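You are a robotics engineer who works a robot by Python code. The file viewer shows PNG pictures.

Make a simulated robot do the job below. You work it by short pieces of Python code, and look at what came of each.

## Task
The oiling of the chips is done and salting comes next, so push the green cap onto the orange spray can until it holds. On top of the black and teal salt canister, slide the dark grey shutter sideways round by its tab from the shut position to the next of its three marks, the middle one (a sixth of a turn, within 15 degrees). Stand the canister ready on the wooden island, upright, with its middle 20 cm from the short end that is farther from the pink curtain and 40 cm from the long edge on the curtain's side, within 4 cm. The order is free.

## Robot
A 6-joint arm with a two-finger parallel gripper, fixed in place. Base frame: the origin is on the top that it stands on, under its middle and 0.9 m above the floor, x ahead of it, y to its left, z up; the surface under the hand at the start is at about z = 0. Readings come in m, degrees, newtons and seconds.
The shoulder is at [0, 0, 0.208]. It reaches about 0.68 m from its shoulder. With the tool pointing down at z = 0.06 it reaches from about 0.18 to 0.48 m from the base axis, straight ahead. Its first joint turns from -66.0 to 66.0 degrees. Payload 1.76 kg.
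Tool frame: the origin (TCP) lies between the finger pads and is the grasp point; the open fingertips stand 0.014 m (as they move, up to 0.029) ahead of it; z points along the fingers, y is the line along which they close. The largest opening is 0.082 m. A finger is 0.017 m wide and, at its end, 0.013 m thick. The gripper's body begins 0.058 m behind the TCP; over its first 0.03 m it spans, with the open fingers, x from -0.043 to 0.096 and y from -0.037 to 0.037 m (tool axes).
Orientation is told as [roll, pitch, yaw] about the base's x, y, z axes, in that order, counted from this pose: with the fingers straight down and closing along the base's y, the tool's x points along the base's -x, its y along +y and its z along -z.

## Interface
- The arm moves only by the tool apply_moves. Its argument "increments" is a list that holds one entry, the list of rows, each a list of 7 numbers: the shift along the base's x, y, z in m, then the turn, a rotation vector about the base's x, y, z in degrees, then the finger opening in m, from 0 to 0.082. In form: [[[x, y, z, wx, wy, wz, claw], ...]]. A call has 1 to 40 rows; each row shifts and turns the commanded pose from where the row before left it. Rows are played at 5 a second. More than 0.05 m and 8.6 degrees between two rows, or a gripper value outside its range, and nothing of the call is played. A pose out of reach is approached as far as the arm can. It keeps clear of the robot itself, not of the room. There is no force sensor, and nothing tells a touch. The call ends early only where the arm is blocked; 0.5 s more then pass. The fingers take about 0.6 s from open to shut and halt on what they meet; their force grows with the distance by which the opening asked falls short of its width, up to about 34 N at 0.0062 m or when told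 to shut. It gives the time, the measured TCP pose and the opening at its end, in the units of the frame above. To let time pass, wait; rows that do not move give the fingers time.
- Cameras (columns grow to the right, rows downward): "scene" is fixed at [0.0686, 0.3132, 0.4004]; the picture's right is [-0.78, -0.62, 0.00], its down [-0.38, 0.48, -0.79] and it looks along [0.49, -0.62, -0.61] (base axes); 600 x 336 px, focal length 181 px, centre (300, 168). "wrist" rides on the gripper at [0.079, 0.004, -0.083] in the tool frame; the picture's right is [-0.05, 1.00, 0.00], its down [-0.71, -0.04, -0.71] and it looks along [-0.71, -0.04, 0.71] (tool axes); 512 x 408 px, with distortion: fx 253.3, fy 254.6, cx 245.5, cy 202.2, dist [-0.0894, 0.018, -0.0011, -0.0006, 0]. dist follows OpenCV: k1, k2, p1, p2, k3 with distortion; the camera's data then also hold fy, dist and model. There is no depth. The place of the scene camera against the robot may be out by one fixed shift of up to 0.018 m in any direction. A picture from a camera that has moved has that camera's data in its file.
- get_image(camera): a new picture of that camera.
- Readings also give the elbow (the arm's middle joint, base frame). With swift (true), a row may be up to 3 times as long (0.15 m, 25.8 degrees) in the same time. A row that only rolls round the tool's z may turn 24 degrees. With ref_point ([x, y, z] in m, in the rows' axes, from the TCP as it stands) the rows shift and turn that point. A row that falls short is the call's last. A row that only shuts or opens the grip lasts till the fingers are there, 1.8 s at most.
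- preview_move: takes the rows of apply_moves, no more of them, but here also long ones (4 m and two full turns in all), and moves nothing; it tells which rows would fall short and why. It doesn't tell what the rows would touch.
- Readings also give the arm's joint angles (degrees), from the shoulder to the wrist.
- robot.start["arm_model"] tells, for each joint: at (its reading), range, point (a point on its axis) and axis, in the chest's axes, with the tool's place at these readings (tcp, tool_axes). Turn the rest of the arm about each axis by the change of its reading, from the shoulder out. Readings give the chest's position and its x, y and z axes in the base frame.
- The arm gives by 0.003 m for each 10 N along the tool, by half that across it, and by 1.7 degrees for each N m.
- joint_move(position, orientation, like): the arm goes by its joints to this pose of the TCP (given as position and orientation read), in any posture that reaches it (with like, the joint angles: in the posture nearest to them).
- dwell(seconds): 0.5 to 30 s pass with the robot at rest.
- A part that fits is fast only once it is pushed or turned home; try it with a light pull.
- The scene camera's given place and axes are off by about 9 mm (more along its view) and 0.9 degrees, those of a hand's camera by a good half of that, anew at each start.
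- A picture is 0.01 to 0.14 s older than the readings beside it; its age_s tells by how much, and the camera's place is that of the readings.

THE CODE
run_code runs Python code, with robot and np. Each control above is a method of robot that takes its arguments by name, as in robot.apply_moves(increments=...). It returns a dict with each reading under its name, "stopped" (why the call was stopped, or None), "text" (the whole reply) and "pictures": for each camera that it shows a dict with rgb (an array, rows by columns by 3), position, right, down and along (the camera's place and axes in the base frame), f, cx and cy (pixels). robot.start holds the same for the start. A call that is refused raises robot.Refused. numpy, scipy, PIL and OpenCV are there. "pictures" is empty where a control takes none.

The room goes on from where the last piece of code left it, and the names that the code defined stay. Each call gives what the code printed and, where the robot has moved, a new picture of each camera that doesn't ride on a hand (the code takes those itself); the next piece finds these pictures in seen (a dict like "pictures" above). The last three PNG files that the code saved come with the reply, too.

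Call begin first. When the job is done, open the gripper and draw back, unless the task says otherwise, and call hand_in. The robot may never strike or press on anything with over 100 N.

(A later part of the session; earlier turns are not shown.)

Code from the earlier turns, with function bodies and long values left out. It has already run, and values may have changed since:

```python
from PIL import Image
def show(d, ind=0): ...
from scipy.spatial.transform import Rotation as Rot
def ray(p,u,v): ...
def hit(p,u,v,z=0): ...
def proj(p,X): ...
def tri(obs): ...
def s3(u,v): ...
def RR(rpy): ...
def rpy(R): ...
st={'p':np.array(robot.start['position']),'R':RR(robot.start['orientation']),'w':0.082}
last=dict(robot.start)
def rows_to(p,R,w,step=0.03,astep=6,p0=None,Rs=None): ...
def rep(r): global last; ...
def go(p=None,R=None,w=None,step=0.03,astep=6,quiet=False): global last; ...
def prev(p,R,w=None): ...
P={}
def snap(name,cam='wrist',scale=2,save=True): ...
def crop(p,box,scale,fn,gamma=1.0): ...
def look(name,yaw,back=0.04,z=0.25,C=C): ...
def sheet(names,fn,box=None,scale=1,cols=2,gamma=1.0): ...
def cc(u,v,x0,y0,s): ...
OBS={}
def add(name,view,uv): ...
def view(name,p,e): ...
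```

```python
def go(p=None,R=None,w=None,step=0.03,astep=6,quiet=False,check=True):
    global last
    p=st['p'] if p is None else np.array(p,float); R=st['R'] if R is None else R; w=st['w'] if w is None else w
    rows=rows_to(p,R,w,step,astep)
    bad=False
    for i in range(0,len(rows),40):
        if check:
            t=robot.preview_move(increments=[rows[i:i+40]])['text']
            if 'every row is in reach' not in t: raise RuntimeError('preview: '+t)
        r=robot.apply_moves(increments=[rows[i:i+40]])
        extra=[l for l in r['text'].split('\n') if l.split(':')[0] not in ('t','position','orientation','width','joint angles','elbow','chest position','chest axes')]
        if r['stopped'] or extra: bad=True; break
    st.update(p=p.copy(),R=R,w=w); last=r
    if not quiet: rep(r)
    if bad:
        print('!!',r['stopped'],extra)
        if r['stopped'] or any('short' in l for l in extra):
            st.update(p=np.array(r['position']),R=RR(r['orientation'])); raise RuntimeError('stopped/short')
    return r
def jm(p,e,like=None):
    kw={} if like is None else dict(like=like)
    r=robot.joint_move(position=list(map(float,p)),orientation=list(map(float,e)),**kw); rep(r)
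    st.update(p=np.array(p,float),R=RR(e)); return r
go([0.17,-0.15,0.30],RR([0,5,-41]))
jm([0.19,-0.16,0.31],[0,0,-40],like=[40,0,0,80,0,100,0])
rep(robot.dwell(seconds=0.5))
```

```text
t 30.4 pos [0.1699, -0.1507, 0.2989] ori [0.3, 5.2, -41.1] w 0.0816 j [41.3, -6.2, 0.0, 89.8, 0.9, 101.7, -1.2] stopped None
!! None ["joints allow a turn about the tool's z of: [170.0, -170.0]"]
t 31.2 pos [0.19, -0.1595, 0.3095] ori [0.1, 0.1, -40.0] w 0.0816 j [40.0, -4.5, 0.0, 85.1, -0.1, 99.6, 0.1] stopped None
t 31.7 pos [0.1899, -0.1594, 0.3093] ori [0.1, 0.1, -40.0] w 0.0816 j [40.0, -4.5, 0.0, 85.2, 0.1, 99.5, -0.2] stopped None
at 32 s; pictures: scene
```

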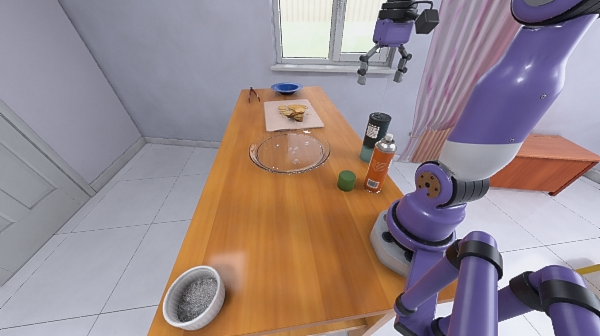

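```python
def go(p=None,R=None,w=None,step=0.03,astep=6,quiet=False,check=True):
    global last
    p=st['p'] if p is None else np.array(p,float); R=st['R'] if R is None else R; w=st['w'] if w is None else w
    rows=rows_to(p,R,w,step,astep)
    bad=False
    for i in range(0,len(rows),40):
        if check:
            t=robot.preview_move(increments=[rows[i:i+40]])['text']
            if 'every row is in reach' not in t: raise RuntimeError('preview: '+t)
        r=robot.apply_moves(increments=[rows[i:i+40]])
        extra=[l for l in r['text'].split('\n') if l.split(':')[0] not in ('t','position','orientation','width','joint angles','elbow','chest position','chest axes') and not l.startswith('joints allow')]
        if r['stopped'] or extra: bad=True; break
    st.update(p=p.copy(),R=R,w=w); last=r
    if not quiet: rep(r)
    if bad:
        print('!!',r['stopped'],extra)
        if r['stopped'] or any('short' in l for l in extra):
            st.update(p=np.array(r['position']),R=RR(r['orientation'])); raise RuntimeError('stopped/short')
    return r
view('w11',[0.27,-0.04,0.32],[0,0,-110])
view('w12',[0.27,0.05,0.32],[0,0,10])
view('w13',[0.27,0.08,0.32],[0,0,110])
view('w14',[0.27,0.05,0.32],[0,0,160])
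sheet(['w11','w12','w13','w14'],'a.png',scale=1.5)
```

```text
t 35.0 pos [0.2711, -0.041, 0.3209] ori [0.2, -0.3, -109.8] w 0.0816 j [8.5, 2.5, 0.0, 75.0, -0.8, 102.3, 102.1] stopped None
t 40.1 pos [0.2703, 0.0504, 0.319] ori [-0.2, -0.2, 9.7] w 0.0816 j [-10.6, 2.6, 0.0, 75.4, -0.5, 101.9, 1.2] stopped None
t 44.4 pos [0.2706, 0.0813, 0.3196] ori [0.0, 0.2, 109.8] w 0.0816 j [-16.6, 4.7, 0.0, 72.8, -0.7, 102.4, -92.5] stopped None
t 47.1 pos [0.271, 0.0519, 0.3207] ori [-0.1, 0.0, 160.0] w 0.0816 j [-10.8, 3.0, 0.0, 74.7, 0.6, 102.3, -149.7] stopped None
at 47 s; pictures: scene, a.png
```

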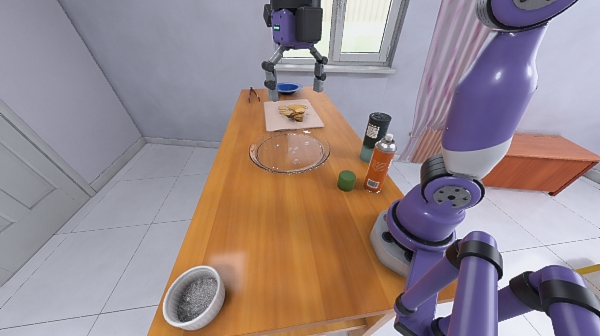

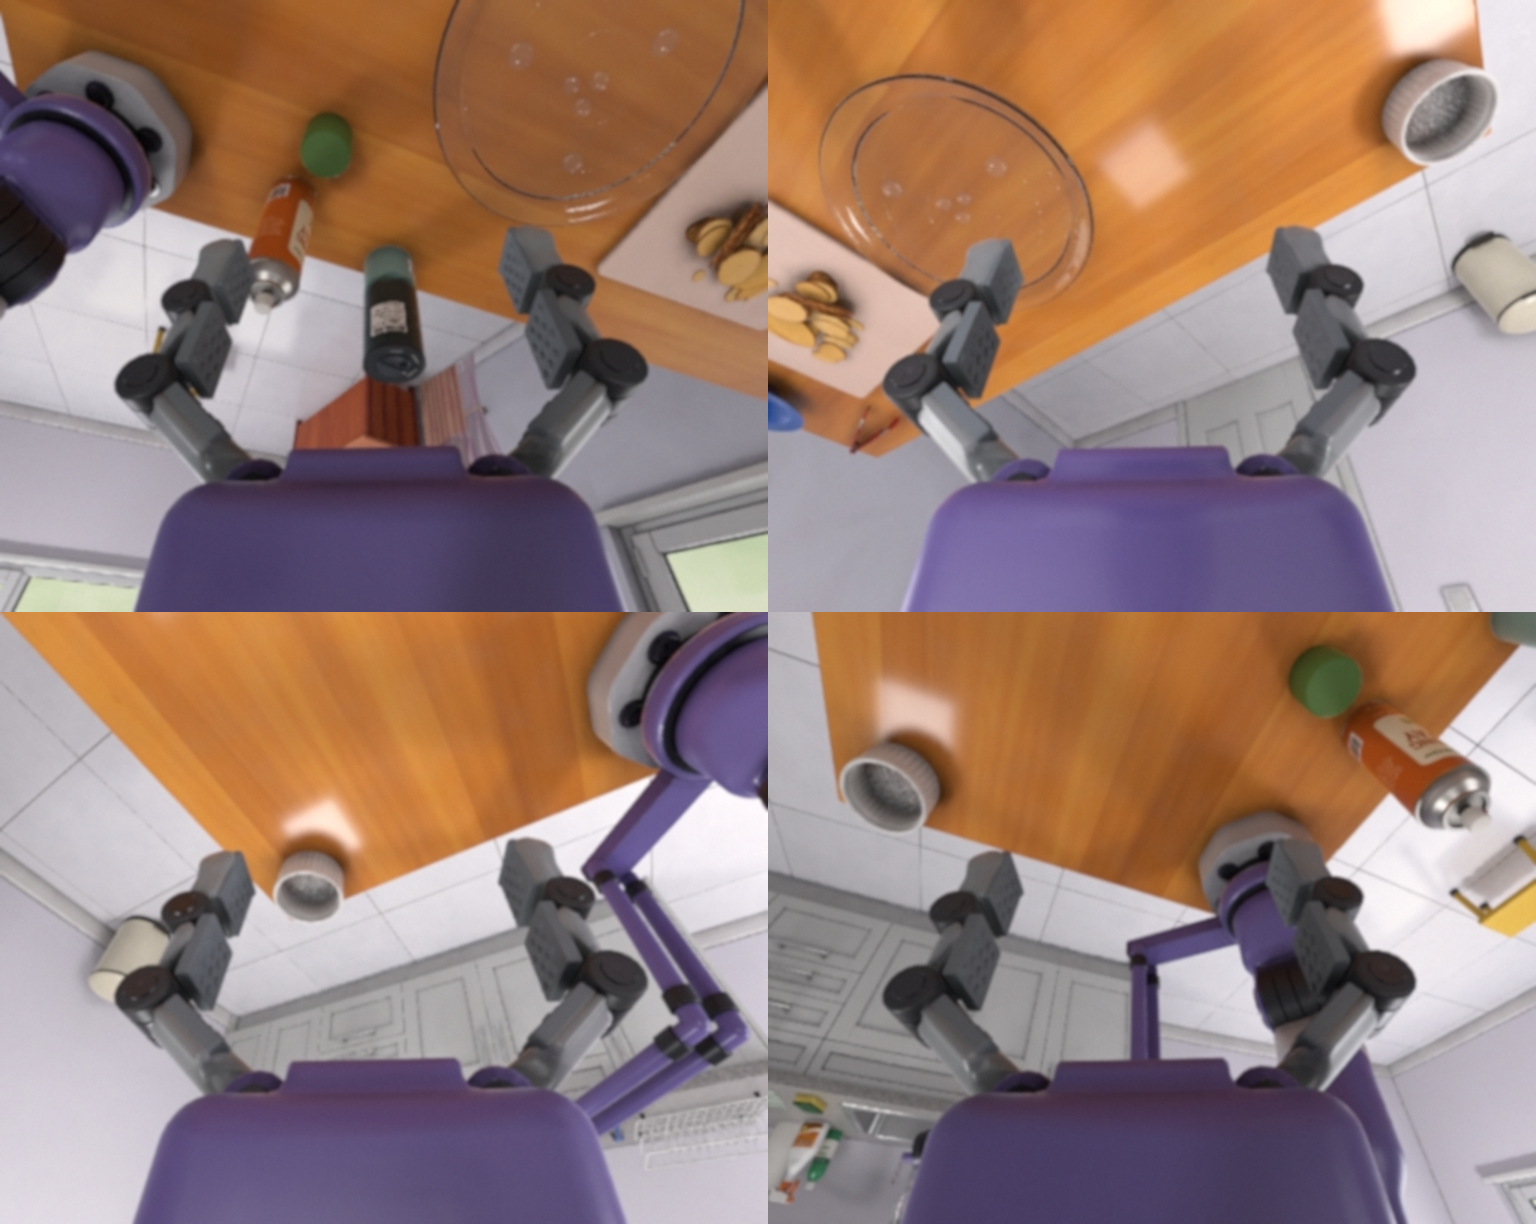

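```python
view('w15',[0.27,0.0,0.32],[0,0,40])
go([0.25,-0.08,0.32],RR([0,0,-20]))
CR={}
def tiles(key,items,fn,half=40,s=5,cols=4,gamma=0.8):
    from PIL import ImageDraw
    W=2*half*s; rws=(len(items)+cols-1)//cols; S=Image.new('RGB',(W*cols,W*rws)); CR[key]=[]
    for i,(v,X) in enumerate(items):
        u=proj(P[v],X)[0] if len(X)==3 else np.array(X); x0,y0=int(u[0])-half,int(u[1])-half
        a=(255*(P[v]['rgb']/255.)**gamma).astype(np.uint8)
        im=Image.fromarray(a).crop((x0,y0,x0+2*half,y0+2*half)).resize((W,W),Image.BICUBIC)
        ImageDraw.Draw(im).text((3,3),v,fill=(255,0,0))
        S.paste(im,((i%cols)*W,(i//cols)*W)); CR[key].append((v,x0,y0,s,(i%cols)*W,(i//cols)*W,W))
    S.save(fn)
def pick(key,u,v):
    for vw,x0,y0,s,ox,oy,W in CR[key]:
        if ox<=u<ox+W and oy<=v<oy+W: return vw,cc(u-ox,v-oy,x0,y0,s)
tiles('can',[(v,[0.1247,-0.1401,0.155]) for v in ['w3','w4','w5','w6','w7','w8','w9','w10','w11','w14']],'a.png',half=48,s=4)
tiles('cap',[(v,[0.1973,-0.0969,0.035]) for v in ['w3','w6','w7','w8','w9','w10','w11','w14']],'b.png',half=40,s=5)
tiles('lid',[(v,[0.2,-0.283,0.16]) for v in ['w7','w8','w9','w10','w11']],'c.png',half=40,s=6,cols=3,gamma=0.6)
```

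```text
t 52.1 pos [0.2712, 0.0004, 0.3191] ori [-0.1, -0.2, 40.3] w 0.0816 j [-0.2, 1.5, 0.0, 76.4, 0.3, 101.9, -40.4] stopped None
t 54.5 pos [0.2504, -0.0787, 0.3192] ori [0.4, 0.0, -20.1] w 0.0816 j [17.4, -0.6, 0.0, 78.8, 1.4, 101.7, 1.3] stopped None
at 54 s; pictures: scene, a.png, b.png, c.png
```

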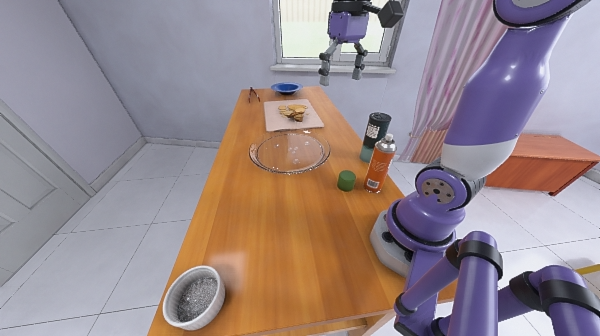

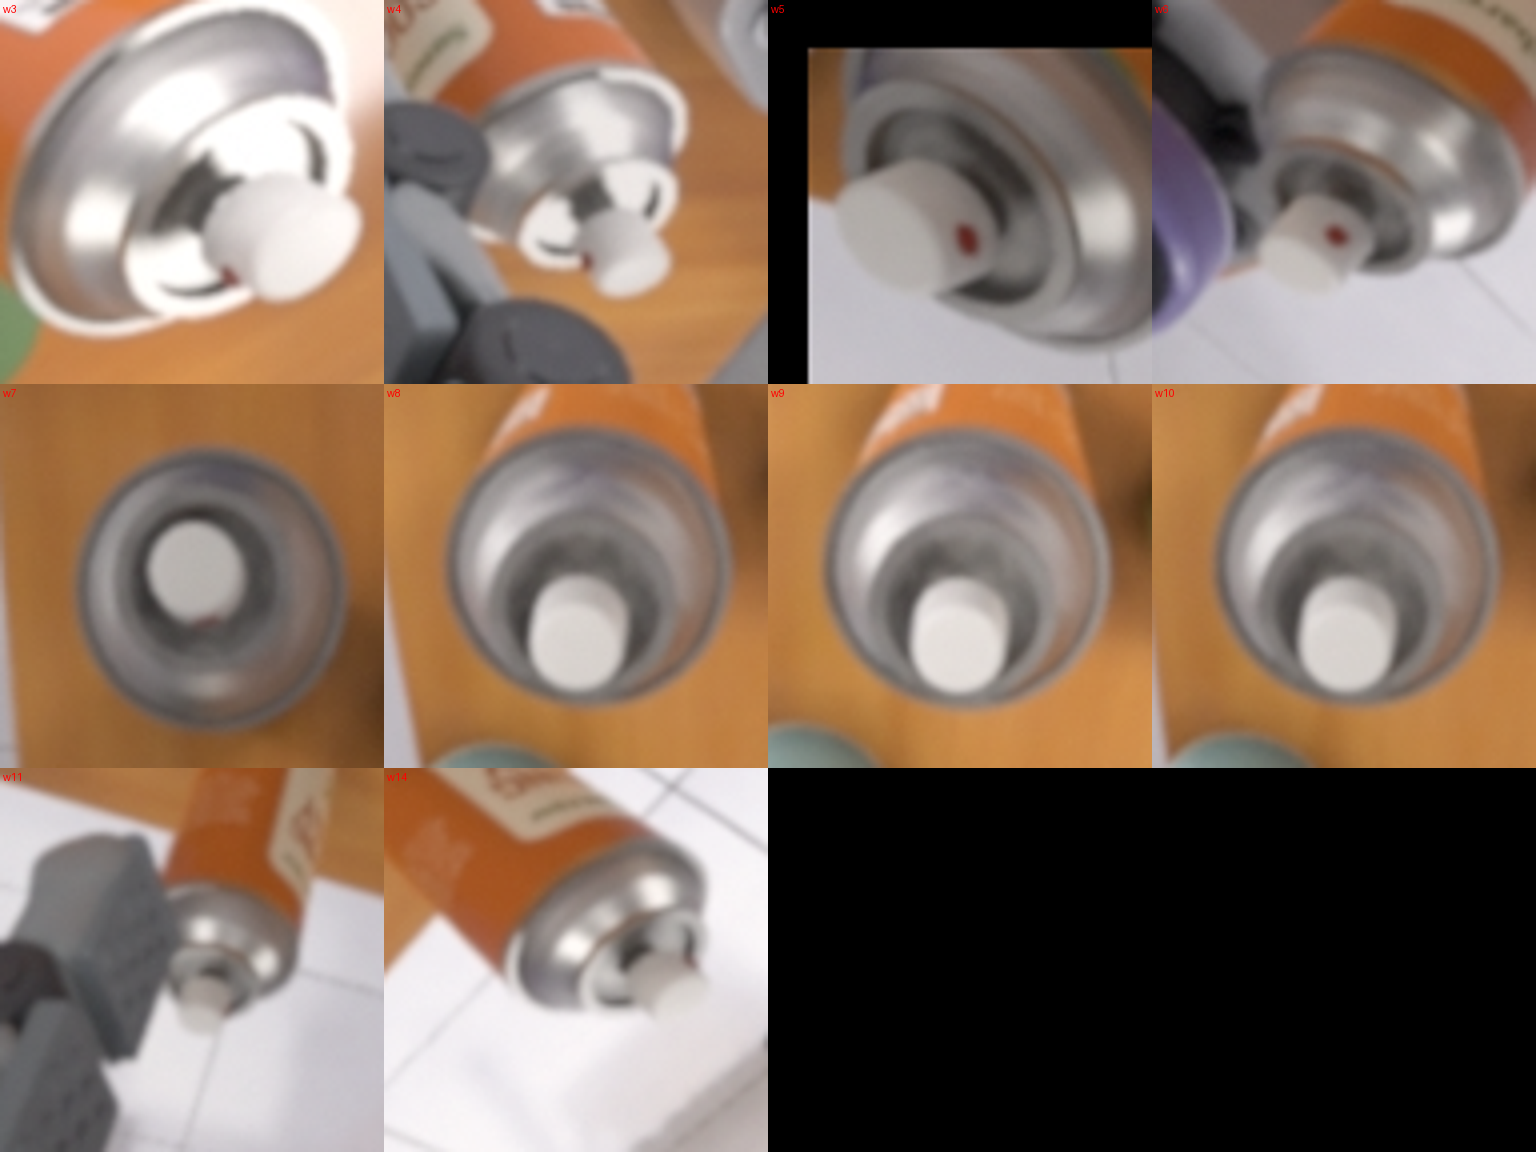

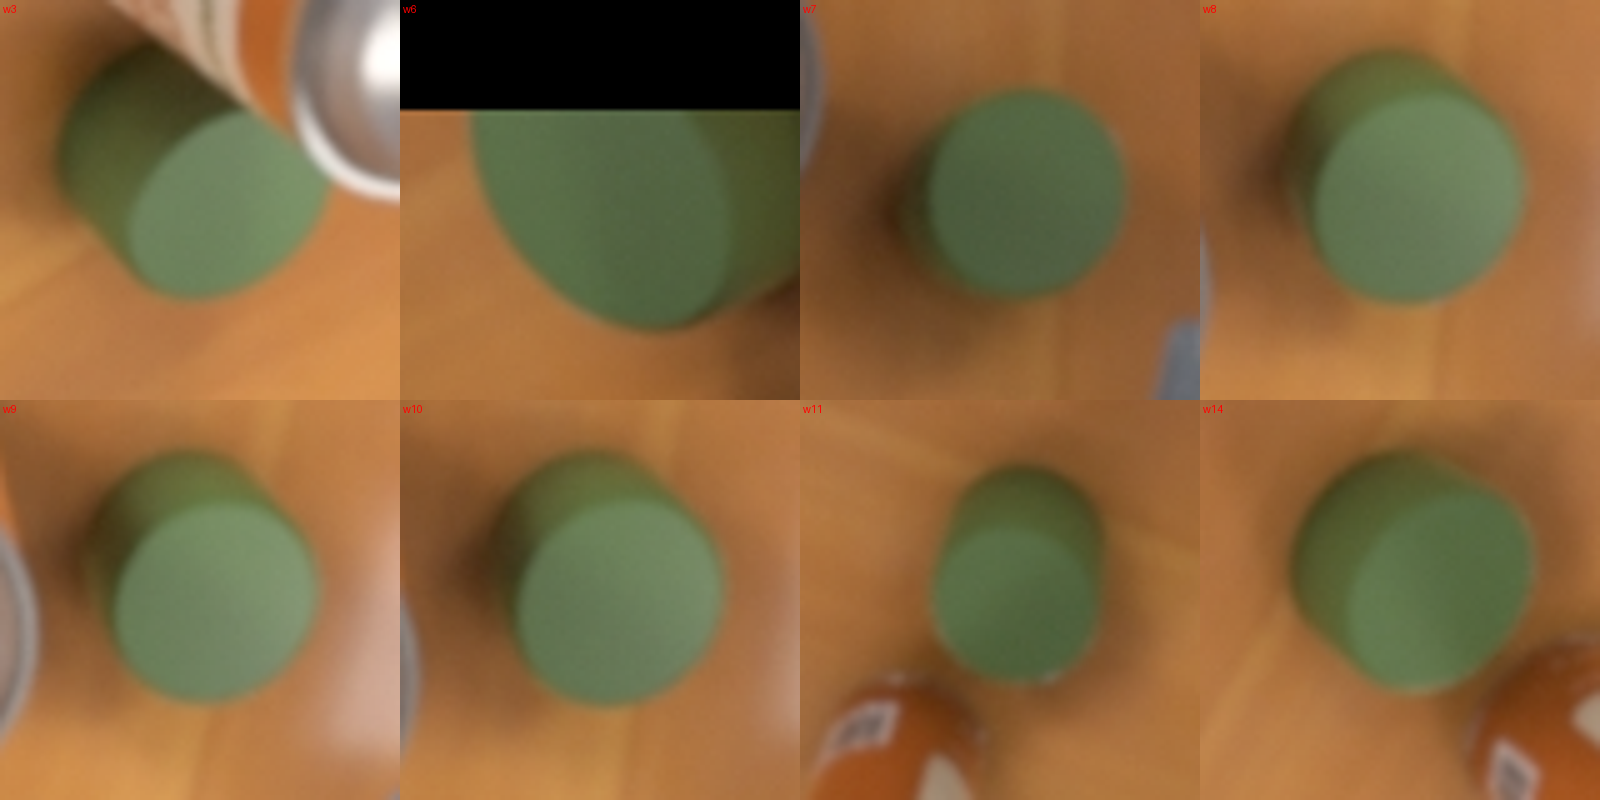

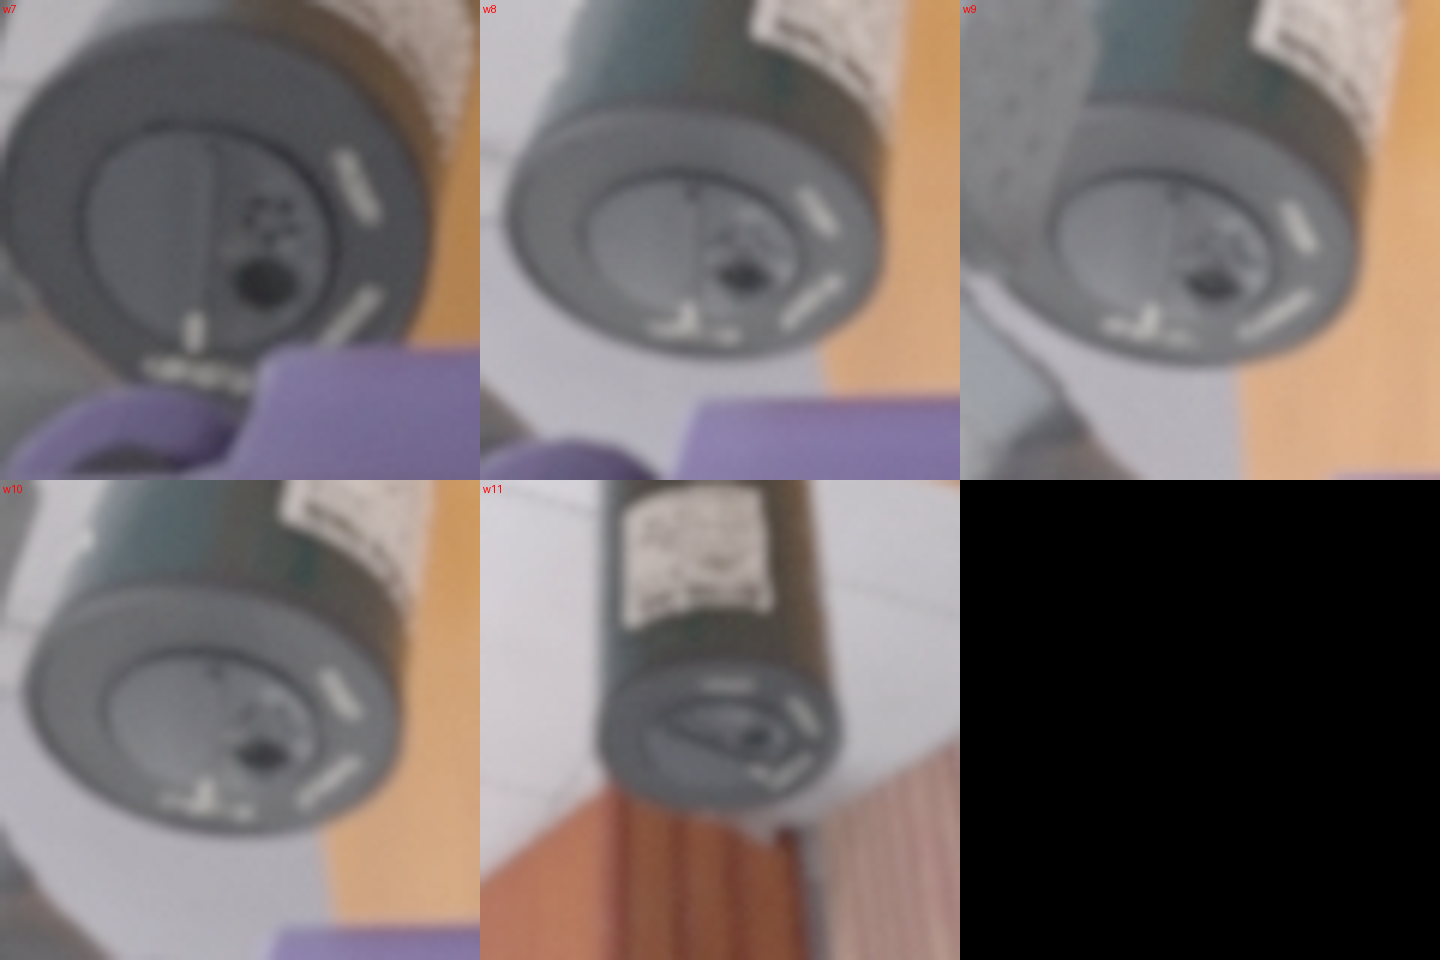

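```python
def addp(key,name,pts):
    for u,v in pts:
        vw,uv=pick(key,u,v); add(name,vw,uv)
addp('can','noz',[(308,248),(638,267),(886,242),(1294,265),(195,569),(575,647),(957,649),(1344,648),(201,1019),(683,998)])
addp('can','dot',[(967,240),(1338,236)])
addp('cap','cap',[(228,205),(1028,193),(1420,200),(216,603),(620,602),(1016,607),(1441,594)])
addp('lid','ptr',[(194,333),(686,314),(1149,316),(203,791),(760,772)])
addp('lid','pour',[(356,187),(817,211),(1299,227),(341,694),(729,685)])
addp('lid','sprk',[(811,302),(1275,315),(329,783),(803,715)])
addp('lid','hole',[(265,282),(744,277),(1212,285),(261,756),(755,736)])
addp('lid','five',[(273,219)])
# oil drops
for v,(u,w_) in dict(w11=(521,55),w12=(996-768,167),w7=(640,429)).items(): pass
for v,uv in dict(w11=cc(521,55,0,0,1.5),w12=cc(996-768,167,0,0,1.5),w1=cc(811,158,0,0,2),w2=cc(923,98,0,0,2)).items(): add('dropA',v,uv)
for v,uv in dict(w11=cc(666,42,0,0,1.5),w1=cc(848,281,0,0,2),w2=cc(956,255,0,0,2),w3=cc(459,361,0,0,1.5),w7=cc(640,430,0,0,1.5)).items(): add('dropB',v,uv)
for v,uv in dict(w11=cc(573,162,0,0,1.5),w12=cc(892-768,189,0,0,1.5),w2=cc(787,280,0,0,2),w8=cc(1274-768,368,0,0,1.5),w9=cc(458,985-612,0,0,1.5)).items(): add('dropC',v,uv)
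from scipy.optimize import least_squares
def corr(p,h,d=None):
    M=np.stack([p['right'],p['down'],p['along']],1); U,_,Vt=np.linalg.svd(M); M=U@Vt
    pos=p['position']+M@h[:3]; M=M@Rot.from_rotvec(h[3:6],degrees=True).as_matrix()
    if d is not None: pos=pos+d[:3]; M=Rot.from_rotvec(d[3:],degrees=True).as_matrix()@M
    q=dict(p); q.update(position=pos,right=M[:,0],down=M[:,1],along=M[:,2]); return q
def bundle(pv=True):
    names=[n for n in OBS if len(OBS[n])>=2]; views=sorted({v for n in names for v in OBS[n]})
    X0=[tri([(P[v],*uv) for v,uv in OBS[n].items()])[0] for n in names]
    def f(x):
        h=x[:6]; X=x[6:6+3*len(names)].reshape(-1,3); D=x[6+3*len(names):].reshape(-1,6) if pv else None
        cams={v:corr(P[v],h,D[i] if pv else None) for i,v in enumerate(views)}
        r=[(proj(cams[v],X[i])[0]-uv)/(0.7 if n.startswith('drop') else 0.35) for i,n in enumerate(names) for v,uv in OBS[n].items()]
        r=[np.concatenate(r),h[:3]/0.005,h[3:]/0.6]
        if pv: r+= [(D[:,:3]/0.0004).ravel(),(D[:,3:]/0.1).ravel()]
        return np.concatenate(r)
    x0=np.concatenate([np.zeros(6),np.ravel(X0),np.zeros(6*len(views) if pv else 0)])
    s=least_squares(f,x0,loss='soft_l1',f_scale=2,x_scale='jac')
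    cov=np.linalg.inv(s.jac.T@s.jac); sd=np.sqrt(np.diag(cov))
    N=sum(len(OBS[n]) for n in names)*2
    print('h',s.x[:6],'sd',sd[:6],'rms(norm)',np.sqrt(np.mean(s.fun[:N]**2)))
    out={}
    for i,n in enumerate(names): out[n]=s.x[6+3*i:9+3*i]; print(n,out[n],sd[6+3*i:9+3*i])
    if pv: print(np.round(s.x[6+3*len(names):].reshape(-1,6)*[1000,1000,1000,1,1,1],2))
    return s.x[:6],out
bundle(False)
H,PT=bundle(True)
```

```text
h [-0.0019  0.001   0.0024 -0.3466 -0.11   -0.1203] sd [0.0002 0.0003 0.0003 0.0485 0.0508 0.0413] rms(norm) 1.5419698433810103
ptr [ 0.2019 -0.298   0.1689] [0.0001 0.0002 0.0005]
closed [ 0.2081 -0.3067  0.1645] [0.0002 0.0002 0.0005]
sprk [ 0.2186 -0.2843  0.1648] [0.0001 0.0002 0.0005]
pour [ 0.2046 -0.2641  0.1646] [0.0001 0.0002 0.0005]
hole [ 0.2049 -0.2858  0.1658] [0.0001 0.0001 0.0005]
five [ 0.1988 -0.2763  0.1655] [0.0002 0.0001 0.0005]
noz [ 0.1271 -0.1445  0.1829] [0.0001 0.0002 0.0005]
dot [ 0.1341 -0.1499  0.1785] [0.0007 0.0003 0.0008]
cap [ 0.1974 -0.0984  0.0426] [0.0002 0.0002 0.0007]
dropA [ 0.3979 -0.0941  0.0047] [0.0009 0.0005 0.0015]
dropB [ 0.527  -0.1299  0.0079] [0.0013 0.0006 0.0016]
dropC [ 0.4378 -0.2227  0.0054] [0.0013 0.0009 0.0017]
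h [-0.0023  0.0021  0.0026 -0.2233 -0.0688 -0.0737] sd [0.0005 0.0009 0.001  0.0896 0.1093 0.0902] rms(norm) 0.5225749970169152
ptr [ 0.2018 -0.2979  0.1699] [0.0003 0.0003 0.0013]
closed [ 0.208  -0.3066  0.1656] [0.0003 0.0003 0.0013]
sprk [ 0.2185 -0.2842  0.1658] [0.0003 0.0003 0.0013]
pour [ 0.2045 -0.2641  0.1656] [0.0003 0.0003 0.0013]
hole [ 0.2048 -0.2857  0.1667] [0.0003 0.0003 0.0013]
five [ 0.1987 -0.2764  0.1666] [0.0003 0.0003 0.0013]
noz [ 0.1273 -0.145   0.1836] [0.0003 0.0003 0.0013]
dot [ 0.1333 -0.1499  0.1781] [0.0009 0.0004 0.0016]
cap [ 0.1975 -0.0988  0.0426] [0.0004 0.0004 0.0015]
dropA [ 0.398  -0.0944  0.006 ] [0.001  0.0007 0.0021]
dropB [ 0.5275 -0.1304  0.0078] [0.0015 0.0009 0.0021]
dropC [ 0.4378 -0.2226  0.0062] [0.0014 0.0011 0.0022]
[[ 0.05 -0.15  0.09 -0.05 -0.03 -0.04]
 [-0.16 -0.06  0.4  -0.1  -0.04 -0.02]
 [ 0.06  0.02  0.49 -0.06  0.    0.04]
 [-0.03 -0.05  0.   -0.02  0.01 -0.01]
 [ 0.16  0.04 -0.2   0.01 -0.13 -0.  ]
 [ 0.36 -0.06  0.21 -0.02 -0.07  0.05]
 [-0.22 -0.14 -0.28 -0.01  0.09 -0.01]
 [-0.09  0.44 -0.12  0.12  0.08 -0.1 ]
 [ 0.24  0.27 -0.13  0.03 -0.06 -0.05]
 [-0.23 -0.03 -0.17 -0.01  0.01  0.09]
 [-0.4  -0.39  0.06 -0.09  0.12  0.05]
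 [ 0.17 -0.16  0.01 -0.02 -0.03  0.03]
 [ 0.08  0.31 -0.28  0.06  0.03  0.04]]
at 54 s; pictures: none, as the robot has not moved
```

```python
def cam(v): return corr(P[v],H)
from scipy.ndimage import map_coordinates, gaussian_filter
def edge_refine(img,uv,nrm,L=4,sign=0):
    ts=np.arange(-L,L+.01,0.25); pts=uv[None]+ts[:,None]*nrm[None]
    if img.ndim==2: img=img[...,None]
    pr=np.stack([map_coordinates(img[...,c],[pts[:,1],pts[:,0]],order=3,mode='nearest',prefilter=False) for c in range(img.shape[2])],1)
    g=np.gradient(pr,axis=0); g=np.linalg.norm(g,axis=1) if sign==0 else sign*g[:,0]
    i=np.argmax(g[2:-2])+2
    return pts[i],g[i]*4
def table_edge(v,pa,pb,n=15):
    img=P[v]['rgb'].astype(float); f=img[...,0]-img[...,2]
    pa=np.array(pa);pb=np.array(pb); d=(pb-pa)/np.linalg.norm(pb-pa); nr=np.array([-d[1],d[0]])
    return np.array([hit(cam(v),*edge_refine(f,pa+(pb-pa)*t,nr,L=6)[0]) for t in np.linspace(0,1,n)])
def line(X):
    c=X[:,:2].mean(0); d=np.linalg.svd(X[:,:2]-c)[2][0]; n=np.array([-d[1],d[0]]); 
    return c,d,np.degrees(np.arctan2(d[1],d[0])),c@n,np.std((X[:,:2]-c)@n)
f15=lambda u,v:cc(u,v,0,0,1.5)
E={}
E['near13']=table_edge('w13',f15(360,892-612),f15(490,843-612))
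E['near13b']=table_edge('w13',f15(540,824-612),f15(640,783-612))
E['near14']=table_edge('w14',f15(940-768,830-612),f15(1195-768,908-612))
E['right7']=table_edge('w7',f15(265,20),f15(287,290))
E['right8']=table_edge('w8',f15(1010-768,10),f15(1055-768,250))
E['right2']=table_edge('w2',cc(490,380,0,0,2),cc(545,580,0,0,2))
E['right6']=table_edge('w6',f15(1210-768,760-612),f15(1520-768,676-612))
E['left13']=table_edge('w13',f15(20,632-612),f15(215,845-612))
E['left12']=table_edge('w12',f15(1010-768,388),f15(1260-768,260))
for k,X in E.items(): print(k,line(X))
near=line(np.vstack([E[k] for k in E if k.startswith('near')])); right=line(np.vstack([E[k] for k in E if k.startswith('right')])); left=line(np.vstack([E[k] for k in E if k.startswith('left')]))
print(near,right,left,sep='\n')
```

```text
near13 (array([0.1382, 0.2849]), array([-0.7044, -0.7098]), np.float64(-134.7838144565929), np.float64(-0.10258689914740672), np.float64(0.00021156095354477777))
near13b (array([-0.0112,  0.135 ]), array([-0.7043, -0.7099]), np.float64(-134.77623308353483), np.float64(-0.10300133439550929), np.float64(0.0001952920393929052))
near14 (array([0.0805, 0.2326]), array([-0.7065, -0.7078]), np.float64(-134.9475906820339), np.float64(-0.10736736859151705), np.float64(0.0002999546424092823))
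right7 (array([ 0.0591, -0.1891]), array([ 0.706 , -0.7082]), np.float64(-45.08716706570523), np.float64(-0.09167664526432912), np.float64(0.00018595141852521406))
right8 (array([ 0.0699, -0.2021]), array([ 0.7075, -0.7067]), np.float64(-44.970823556176455), np.float64(-0.09357352724002292), np.float64(0.00011894230718720242))
right2 (array([ 0.4267, -0.5605]), array([ 0.7072, -0.7071]), np.float64(-44.99615312340784), np.float64(-0.09466264764646407), np.float64(0.0002800661541706302))
right6 (array([ 0.2995, -0.4305]), array([ 0.7071, -0.7071]), np.float64(-45.00190840832356), np.float64(-0.09264467184092742), np.float64(0.00011865081370387123))
left13 (array([0.5057, 0.2231]), array([-0.7094,  0.7049]), np.float64(135.18235567921917), np.float64(-0.5147148858715828), np.float64(0.00023053360428695432))
left12 (array([0.6545, 0.0747]), array([-0.7085,  0.7058]), np.float64(135.10917001652436), np.float64(-0.5148548427183016), np.float64(0.00021022705936178334))
(array([0.0692, 0.2175]), array([-0.7046, -0.7097]), np.float64(-134.7932473105876), np.float64(-0.10414467934519739), np.float64(0.001886798135837584))
(array([ 0.2138, -0.3456]), array([ 0.7053, -0.709 ]), np.float64(-45.14971434682778), np.float64(-0.09214043843709142), np.float64(0.0008000566989006859))
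(array([0.5801, 0.1489]), array([-0.7084,  0.7058]), np.float64(135.10512137007714), np.float64(-0.5149349245509331), np.float64(0.000239434474597637))
at 54 s; pictures: none, as the robot has not moved
```

```python
def circ(c,r,n=72):
    a=np.linspace(0,2*np.pi,n,endpoint=False); return np.stack([c[0]+r*np.cos(a),c[1]+r*np.sin(a),np.full(n,c[2])],1)
def fit_circle(views,c,r,L=3,dark=False,fixz=False,thr=3,it=3,arc=None):
    x=np.array([*c,r],float)
    for k in range(it):
        obs=[]
        for v in views:
            cm=cam(v); img=gaussian_filter(P[v]['rgb'].astype(float),(0.6,0.6,0))
            Xc=circ(x[:3],x[3]); uv=proj(cm,Xc); t=np.roll(uv,-1,0)-np.roll(uv,1,0); nr=np.stack([-t[:,1],t[:,0]],1); nr/=np.linalg.norm(nr,axis=1)[:,None]
            e=[]
            for Xi,a,b in zip(Xc,uv,nr):
                if not(5<a[0]<img.shape[1]-5 and 5<a[1]<img.shape[0]-5): continue
                if arc is not None:
                    rad=(Xi-x[:3])[:2]/x[3]; vd=(Xi-cm['position']); vd=vd/np.linalg.norm(vd)
                    if rad@vd[:2]<arc: continue
                if dark:
                    ts=np.arange(-L,L+.01,0.2); pts=a+ts[:,None]*b; pr=map_coordinates(img.mean(2),[pts[:,1],pts[:,0]],order=3); i=np.argmin(pr)
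                    if 0<i<len(ts)-1: e.append(pts[i])
                else:
                    q,g=edge_refine(img,a,b,L)
                    if g>thr: e.append(q)
            obs.append((cm,np.array([ray(cm,*q)[1] for q in e])))
        def f(y):
            z=c[2] if fixz else y[2]; out=[]
            for cm,D in obs:
                if len(D)==0: continue
                X=cm['position']+D*((z-cm['position'][2])/D[:,2])[:,None]; out.append(np.linalg.norm(X[:,:2]-y[:2],axis=1)-y[3])
            return np.concatenate(out)*1000
        s=least_squares(f,x,loss='cauchy',f_scale=0.4,x_scale=0.001); x=s.x
        if fixz: x[2]=c[2]
    print('circle',x,'mad mm',np.median(np.abs(s.fun)).round(2),len(s.fun)); return x
def overlay(items,fn,half=48,s=5,cols=3,gamma=0.7):
    from PIL import ImageDraw
    W=2*half*s; rws=(len(items)+cols-1)//cols; S=Image.new('RGB',(W*cols,W*rws))
    for i,(v,curves) in enumerate(items):
        cm=cam(v) if 'dist' in P[v] else P[v]
        u=proj(cm,np.mean(curves[0],0))[0]; x0,y0=int(u[0])-half,int(u[1])-half
        a=(255*(P[v]['rgb']/255.)**gamma).astype(np.uint8)
        im=Image.fromarray(a).crop((x0,y0,x0+2*half,y0+2*half)).resize((W,W),Image.BICUBIC); d=ImageDraw.Draw(im); d.text((3,3),v,fill=(255,0,0))
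        for cv,col in zip(curves,['red','cyan','yellow','lime','magenta']*3):
            for q in (proj(cm,cv)-[x0,y0]+.5)*s-.5: d.ellipse([q[0]-1,q[1]-1,q[0]+1,q[1]+1],fill=col)
        S.paste(im,((i%cols)*W,(i//cols)*W))
    S.save(fn)
capc=fit_circle(['w3','w7','w8','w9','w10','w11','w14'],PT['cap'],0.025)
rim=fit_circle(['w3','w7','w8','w9','w10','w6','w14'],[0.1273,-0.145,0.15],0.026)
ring=fit_circle(['w1','w2','w3','w4','w5','w6'],[0.1945,-0.2858,0.166],0.018,dark=True)
lidc=fit_circle(['w1','w2','w3','w4','w5','w6'],[0.1945,-0.2858,0.166],0.031,arc=0.0)
cb=lambda x:circ(x[:3],x[3])
overlay([(v,[cb(capc),circ([*capc[:2],0],capc[3])]) for v in ['w8','w11','w14']]+[(v,[cb(rim),circ(PT['noz'],0.0075,24),circ([*rim[:2],0],rim[3])]) for v in ['w7','w8','w14']]+[(v,[cb(ring),cb(lidc)]) for v in ['w2','w4','w6']],'a.png')
```

```text
circle [ 0.1975 -0.0987  0.0444  0.0237] mad mm 0.59 504
circle [ 0.1278 -0.1445  0.1491  0.0266] mad mm 0.67 504
circle [ 0.1939 -0.2865  0.1667  0.0195] mad mm 0.43 425
circle [ 0.1941 -0.2863  0.1657  0.0337] mad mm 0.43 255
at 54 s; pictures: a.png
```

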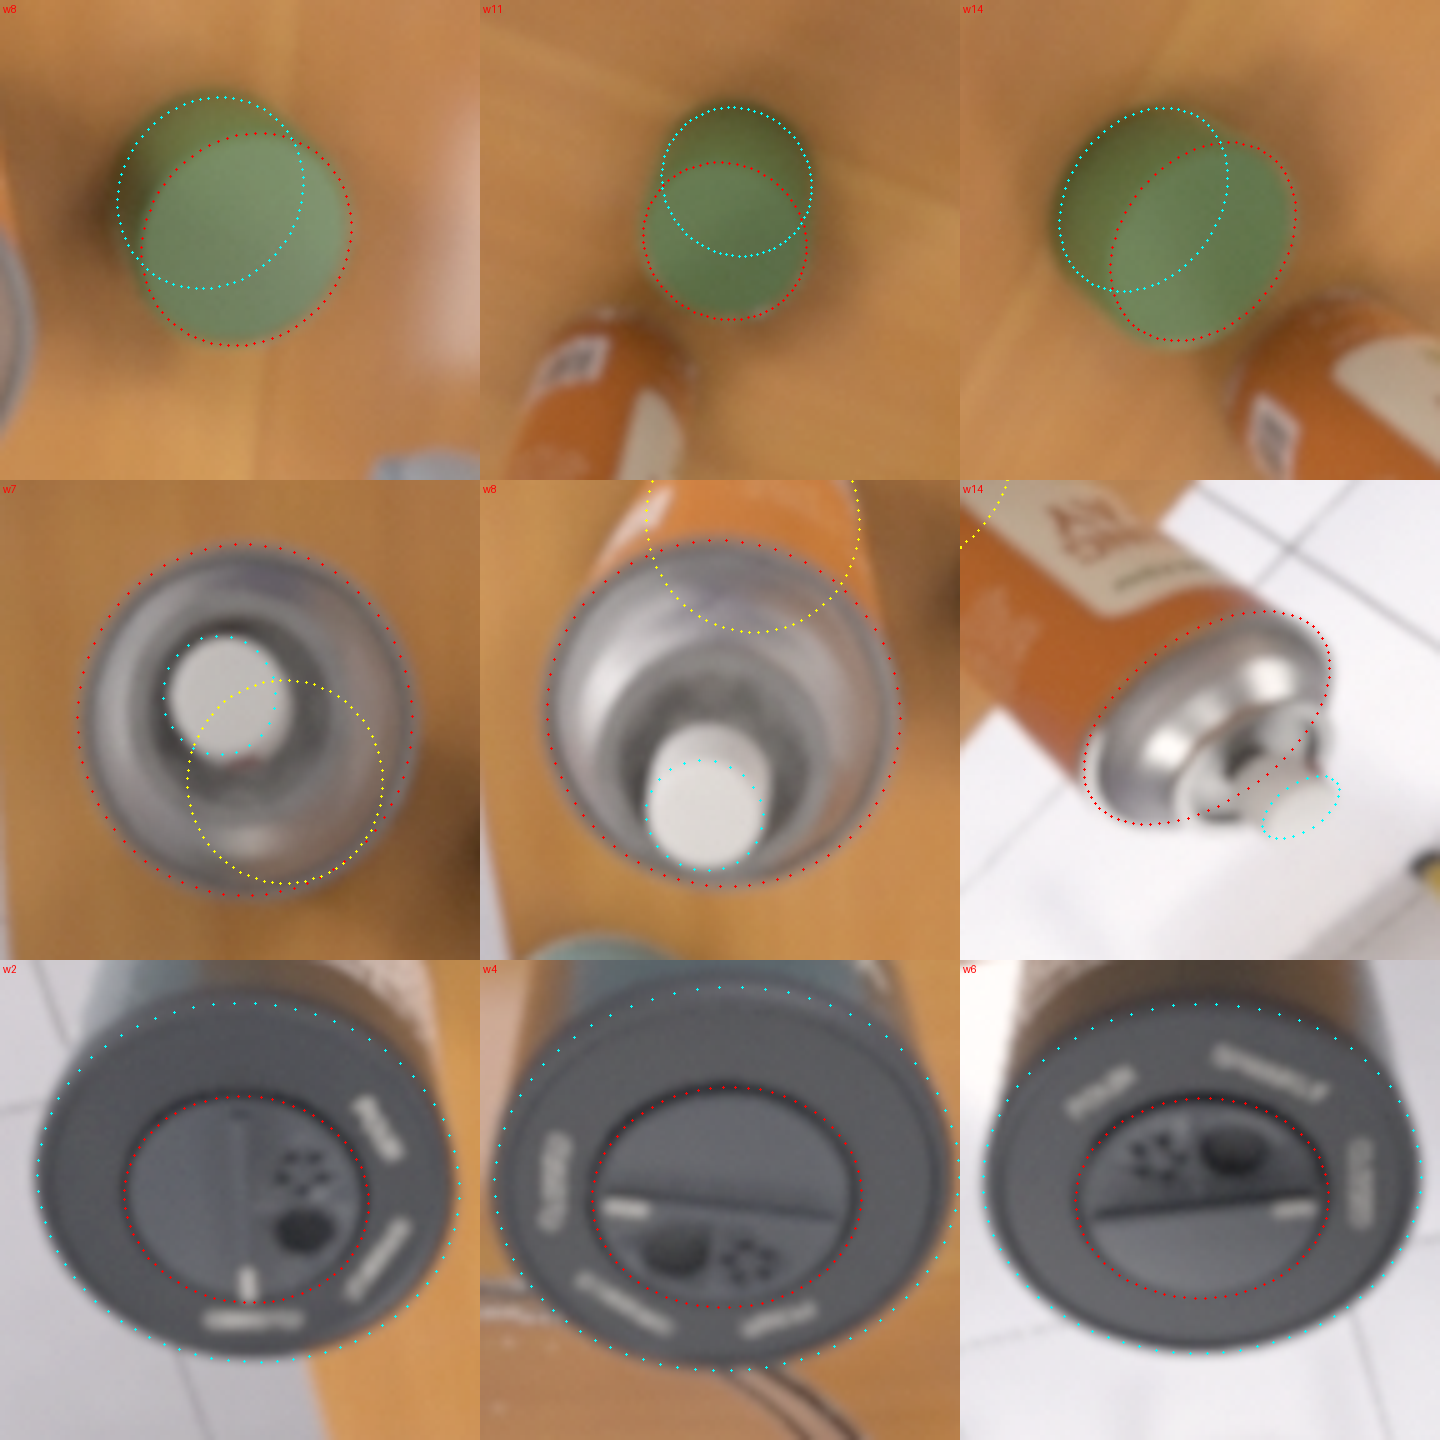

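```python
TARGET=np.array([0.285,0.149])
names=[]
for w in [0.066,0.048,0.02,0.010,0.0]:
    go(w=w,quiet=True); rep(robot.dwell(seconds=0.6)); n='f%02d'%round(w*1000); snap(n,save=False); P[n]['w']=last['width']; names.append(n)
sheet(['w15']+names,'a.png',box=(120,110,400,290),scale=3,cols=2)
go(w=0.07)
```

```text
t 55.9 pos [0.2505, -0.0787, 0.3192] ori [-0.2, 0.1, -20.1] w 0.0654 j [17.5, -0.3, 0.0, 78.5, -0.7, 102.0, 3.3] stopped None
t 57.2 pos [0.2505, -0.0787, 0.3192] ori [-0.2, 0.1, -20.1] w 0.0472 j [17.5, -0.3, 0.0, 78.5, -0.7, 102.0, 3.3] stopped None
t 58.6 pos [0.2505, -0.0786, 0.3192] ori [-0.2, 0.1, -20.1] w 0.0196 j [17.5, -0.3, 0.0, 78.5, -0.7, 102.0, 3.3] stopped None
t 60.0 pos [0.2505, -0.0787, 0.3192] ori [-0.2, 0.1, -20.1] w 0.0097 j [17.5, -0.3, 0.0, 78.5, -0.7, 102.0, 3.3] stopped None
t 61.4 pos [0.2505, -0.0786, 0.3192] ori [-0.2, 0.1, -20.1] w 0.0 j [17.5, -0.3, 0.0, 78.5, -0.7, 102.0, 3.3] stopped None
t 62.6 pos [0.2505, -0.0787, 0.3192] ori [-0.2, 0.1, -20.1] w 0.0706 j [17.5, -0.3, 0.0, 78.5, -0.7, 101.9, 3.3] stopped None
at 63 s; pictures: scene, a.png
```

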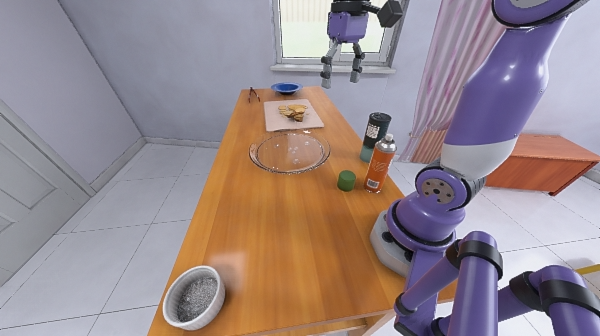

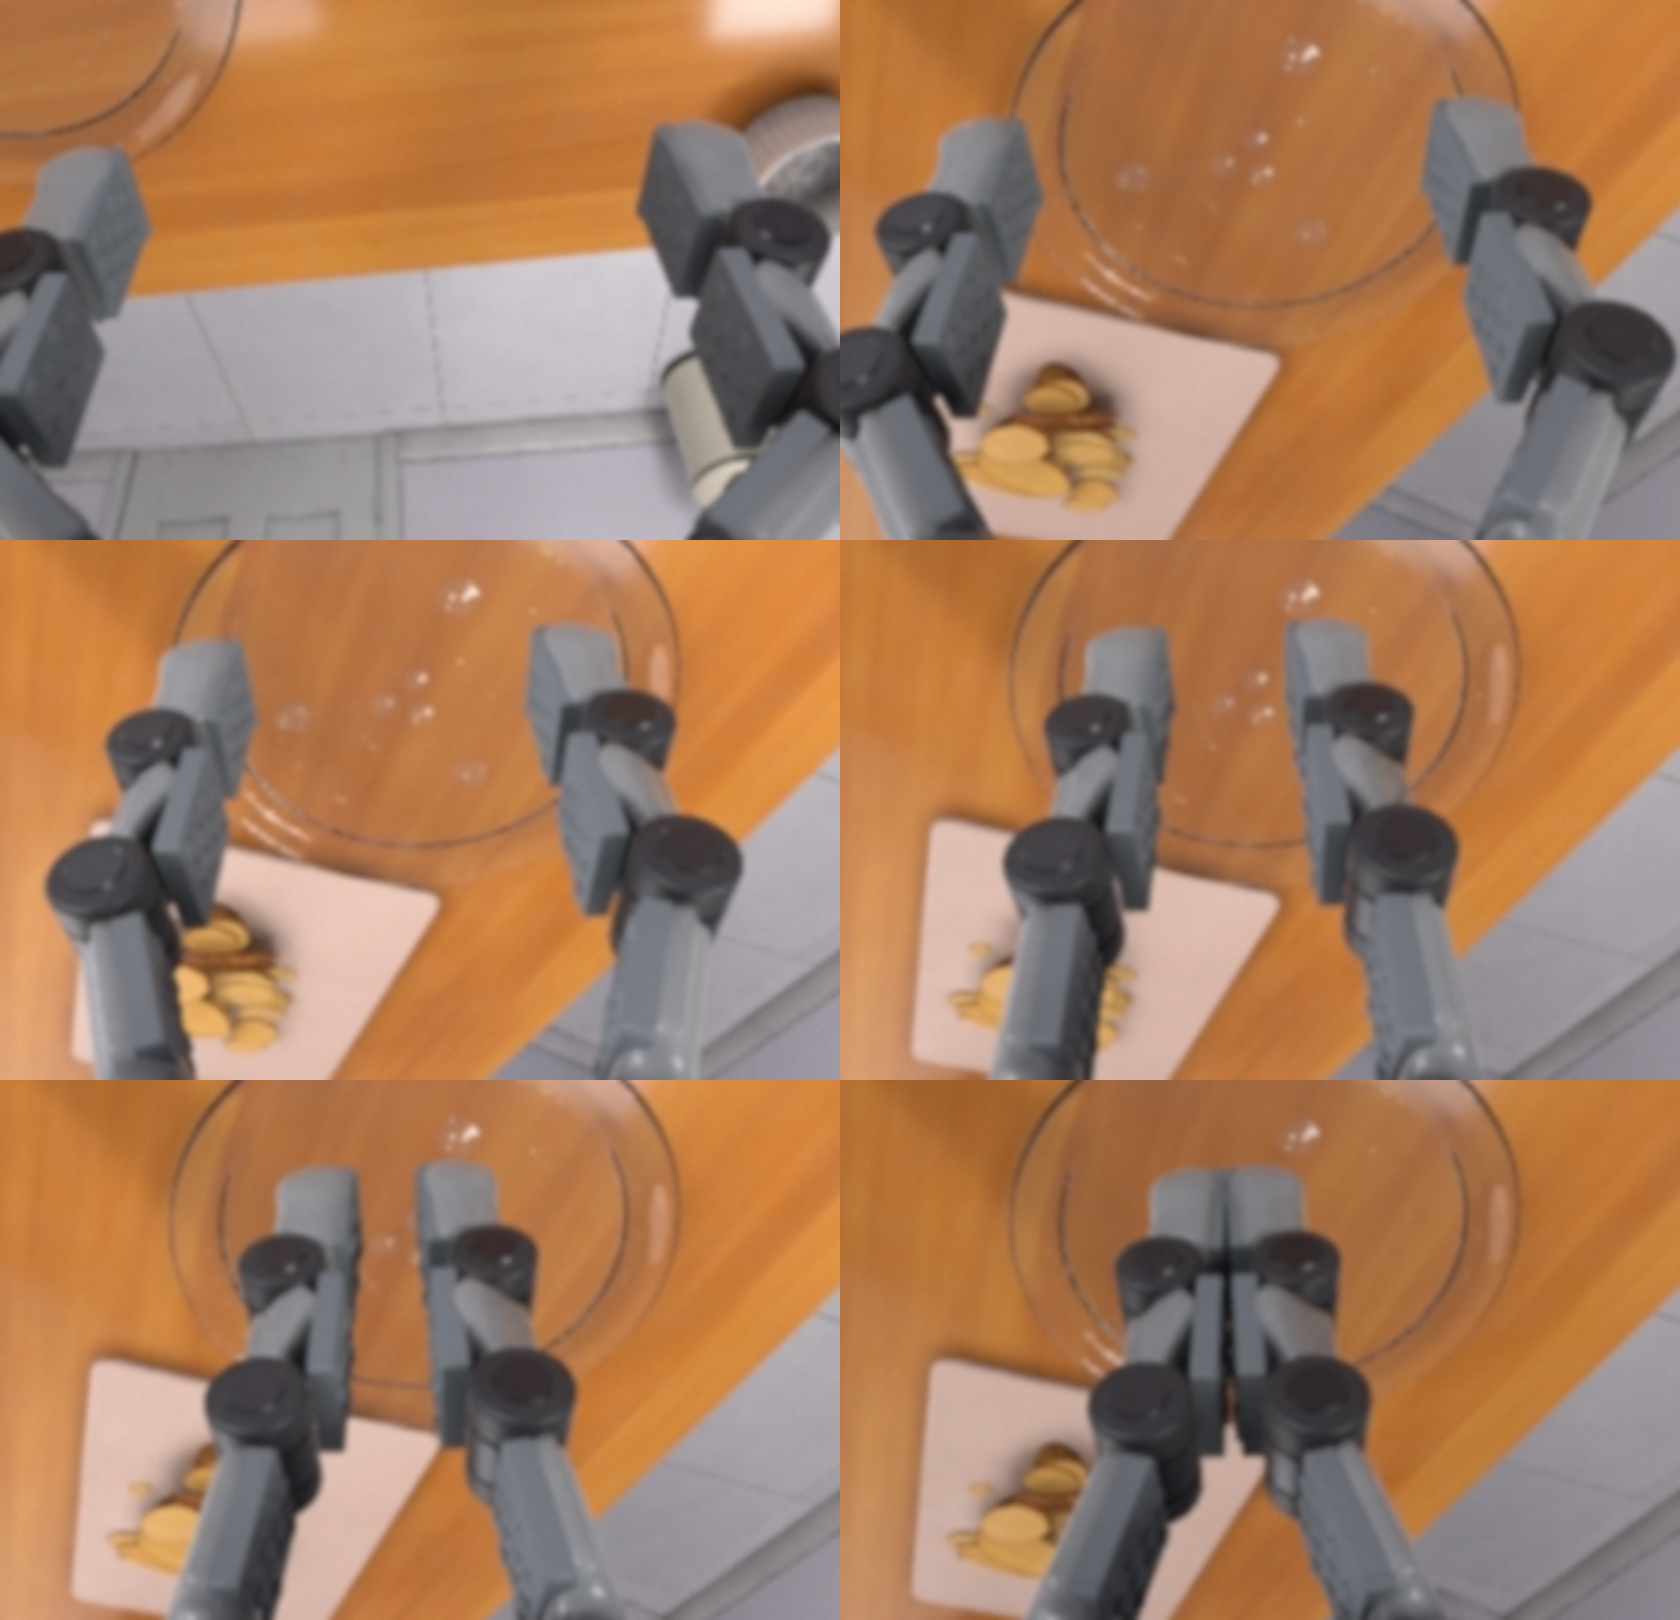

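```python
# mean camera in tool frame
ps=[];Ms=[]
for v in P:
    if 'dist' in P[v]:
        c=cam(v);R=RR(P[v]['ori']); ps.append(R.inv().apply(c['position']-P[v]['tcp'])); Ms.append(R.inv()*Rot.from_matrix(np.stack([c['right'],c['down'],c['along']],1)))
ps=np.array(ps); Mm=Rot.concatenate(Ms).mean().as_matrix(); print(ps.mean(0),ps.std(0),Mm.T)
CT=dict(P['w1']); CT.update(position=ps.mean(0),right=Mm[:,0],down=Mm[:,1],along=Mm[:,2])
def hitx(u,v,x):
    o,d=ray(CT,u,v); return o+d*(x-o[0])/d[0]
for w,pts in {82:[(124,149),(656,125),(150,226),(638,205)],66:[(1021-840,120),(1437-840,101),(1043-840,196),(1421-840,180)],48:[(241,640-540),(533,627-540),(257,716-540),(526,703-540)],20:[(1166-840,628-540),(1287-840,622-540),(1173-840,703-540),(1286-840,698-540)],10:[(356,1169-1080),(419,1165-1080),(361,1243-1080),(416,1238-1080)],0:[(1221-840,1168-1080),(1223-840,1168-1080)]}.items():
    print(w,[hitx(*cc(u,v,120,110,3),0.0085 if i<2 else -0.0085) for i,(u,v) in enumerate(pts)])
```

```text
[ 0.0761  0.0018 -0.0822] [0.0007 0.0009 0.0007] [[-0.0531  0.9986  0.0018]
 [-0.7033 -0.0361 -0.71  ]
 [-0.7089 -0.039   0.7042]]
82 [array([ 0.0085, -0.0419,  0.0154]), array([0.0085, 0.0411, 0.0158]), array([-0.0085, -0.0425,  0.0165]), array([-0.0085,  0.0417,  0.017 ])]
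66 [array([ 0.0085, -0.0341,  0.0228]), array([0.0085, 0.0334, 0.023 ]), array([-0.0085, -0.0343,  0.0241]), array([-0.0085,  0.0333,  0.0243])]
48 [array([ 0.0085, -0.0249,  0.0279]), array([0.0085, 0.0238, 0.0279]), array([-0.0085, -0.0251,  0.0293]), array([-0.0085,  0.0243,  0.0298])]
20 [array([ 0.0085, -0.0107,  0.0303]), array([0.0085, 0.0097, 0.0305]), array([-0.0085, -0.0112,  0.0322]), array([-0.0085,  0.0098,  0.0323])]
10 [array([ 0.0085, -0.0056,  0.0296]), array([0.0085, 0.005 , 0.0299]), array([-0.0085, -0.0059,  0.0318]), array([-0.0085,  0.0043,  0.0327])]
0 [array([ 0.0085, -0.0014,  0.0295]), array([ 0.0085, -0.001 ,  0.0295])]
at 63 s; pictures: none, as the robot has not moved
```

```python
CAP=np.array([0.1975,-0.0987]); YC=-146.6
go([*CAP,0.30],RR([0,0,YC]),w=0.07)
go([*CAP,0.20],step=0.02)
go([*CAP,0.13],step=0.02)
rep(robot.dwell(seconds=0.5))
snap('g1'); s=snap('s1','scene',save=False); crop(s,(290,40,450,220),6,'s.png')
```

```text
t 67.5 pos [0.1972, -0.0965, 0.3013] ori [0.2, 0.2, -146.2] w 0.0706 j [26.2, -12.5, 0.0, 95.2, 0.4, 97.0, 119.7] stopped None
t 68.9 pos [0.1975, -0.0969, 0.1999] ori [0.0, 0.0, -146.4] w 0.0706 j [26.3, -12.9, 0.0, 118.7, 0.0, 74.2, 120.1] stopped None
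t 70.0 pos [0.1981, -0.0958, 0.1284] ori [0.0, 0.0, -146.4] w 0.0706 j [26.0, -6.6, 0.0, 130.0, 0.0, 56.5, 120.4] stopped None
t 70.5 pos [0.1981, -0.0958, 0.1289] ori [0.1, 0.0, -146.4] w 0.0706 j [26.0, -6.7, 0.0, 130.0, 0.0, 56.6, 120.4] stopped None
at 71 s; pictures: scene, g1.png, s.png
```

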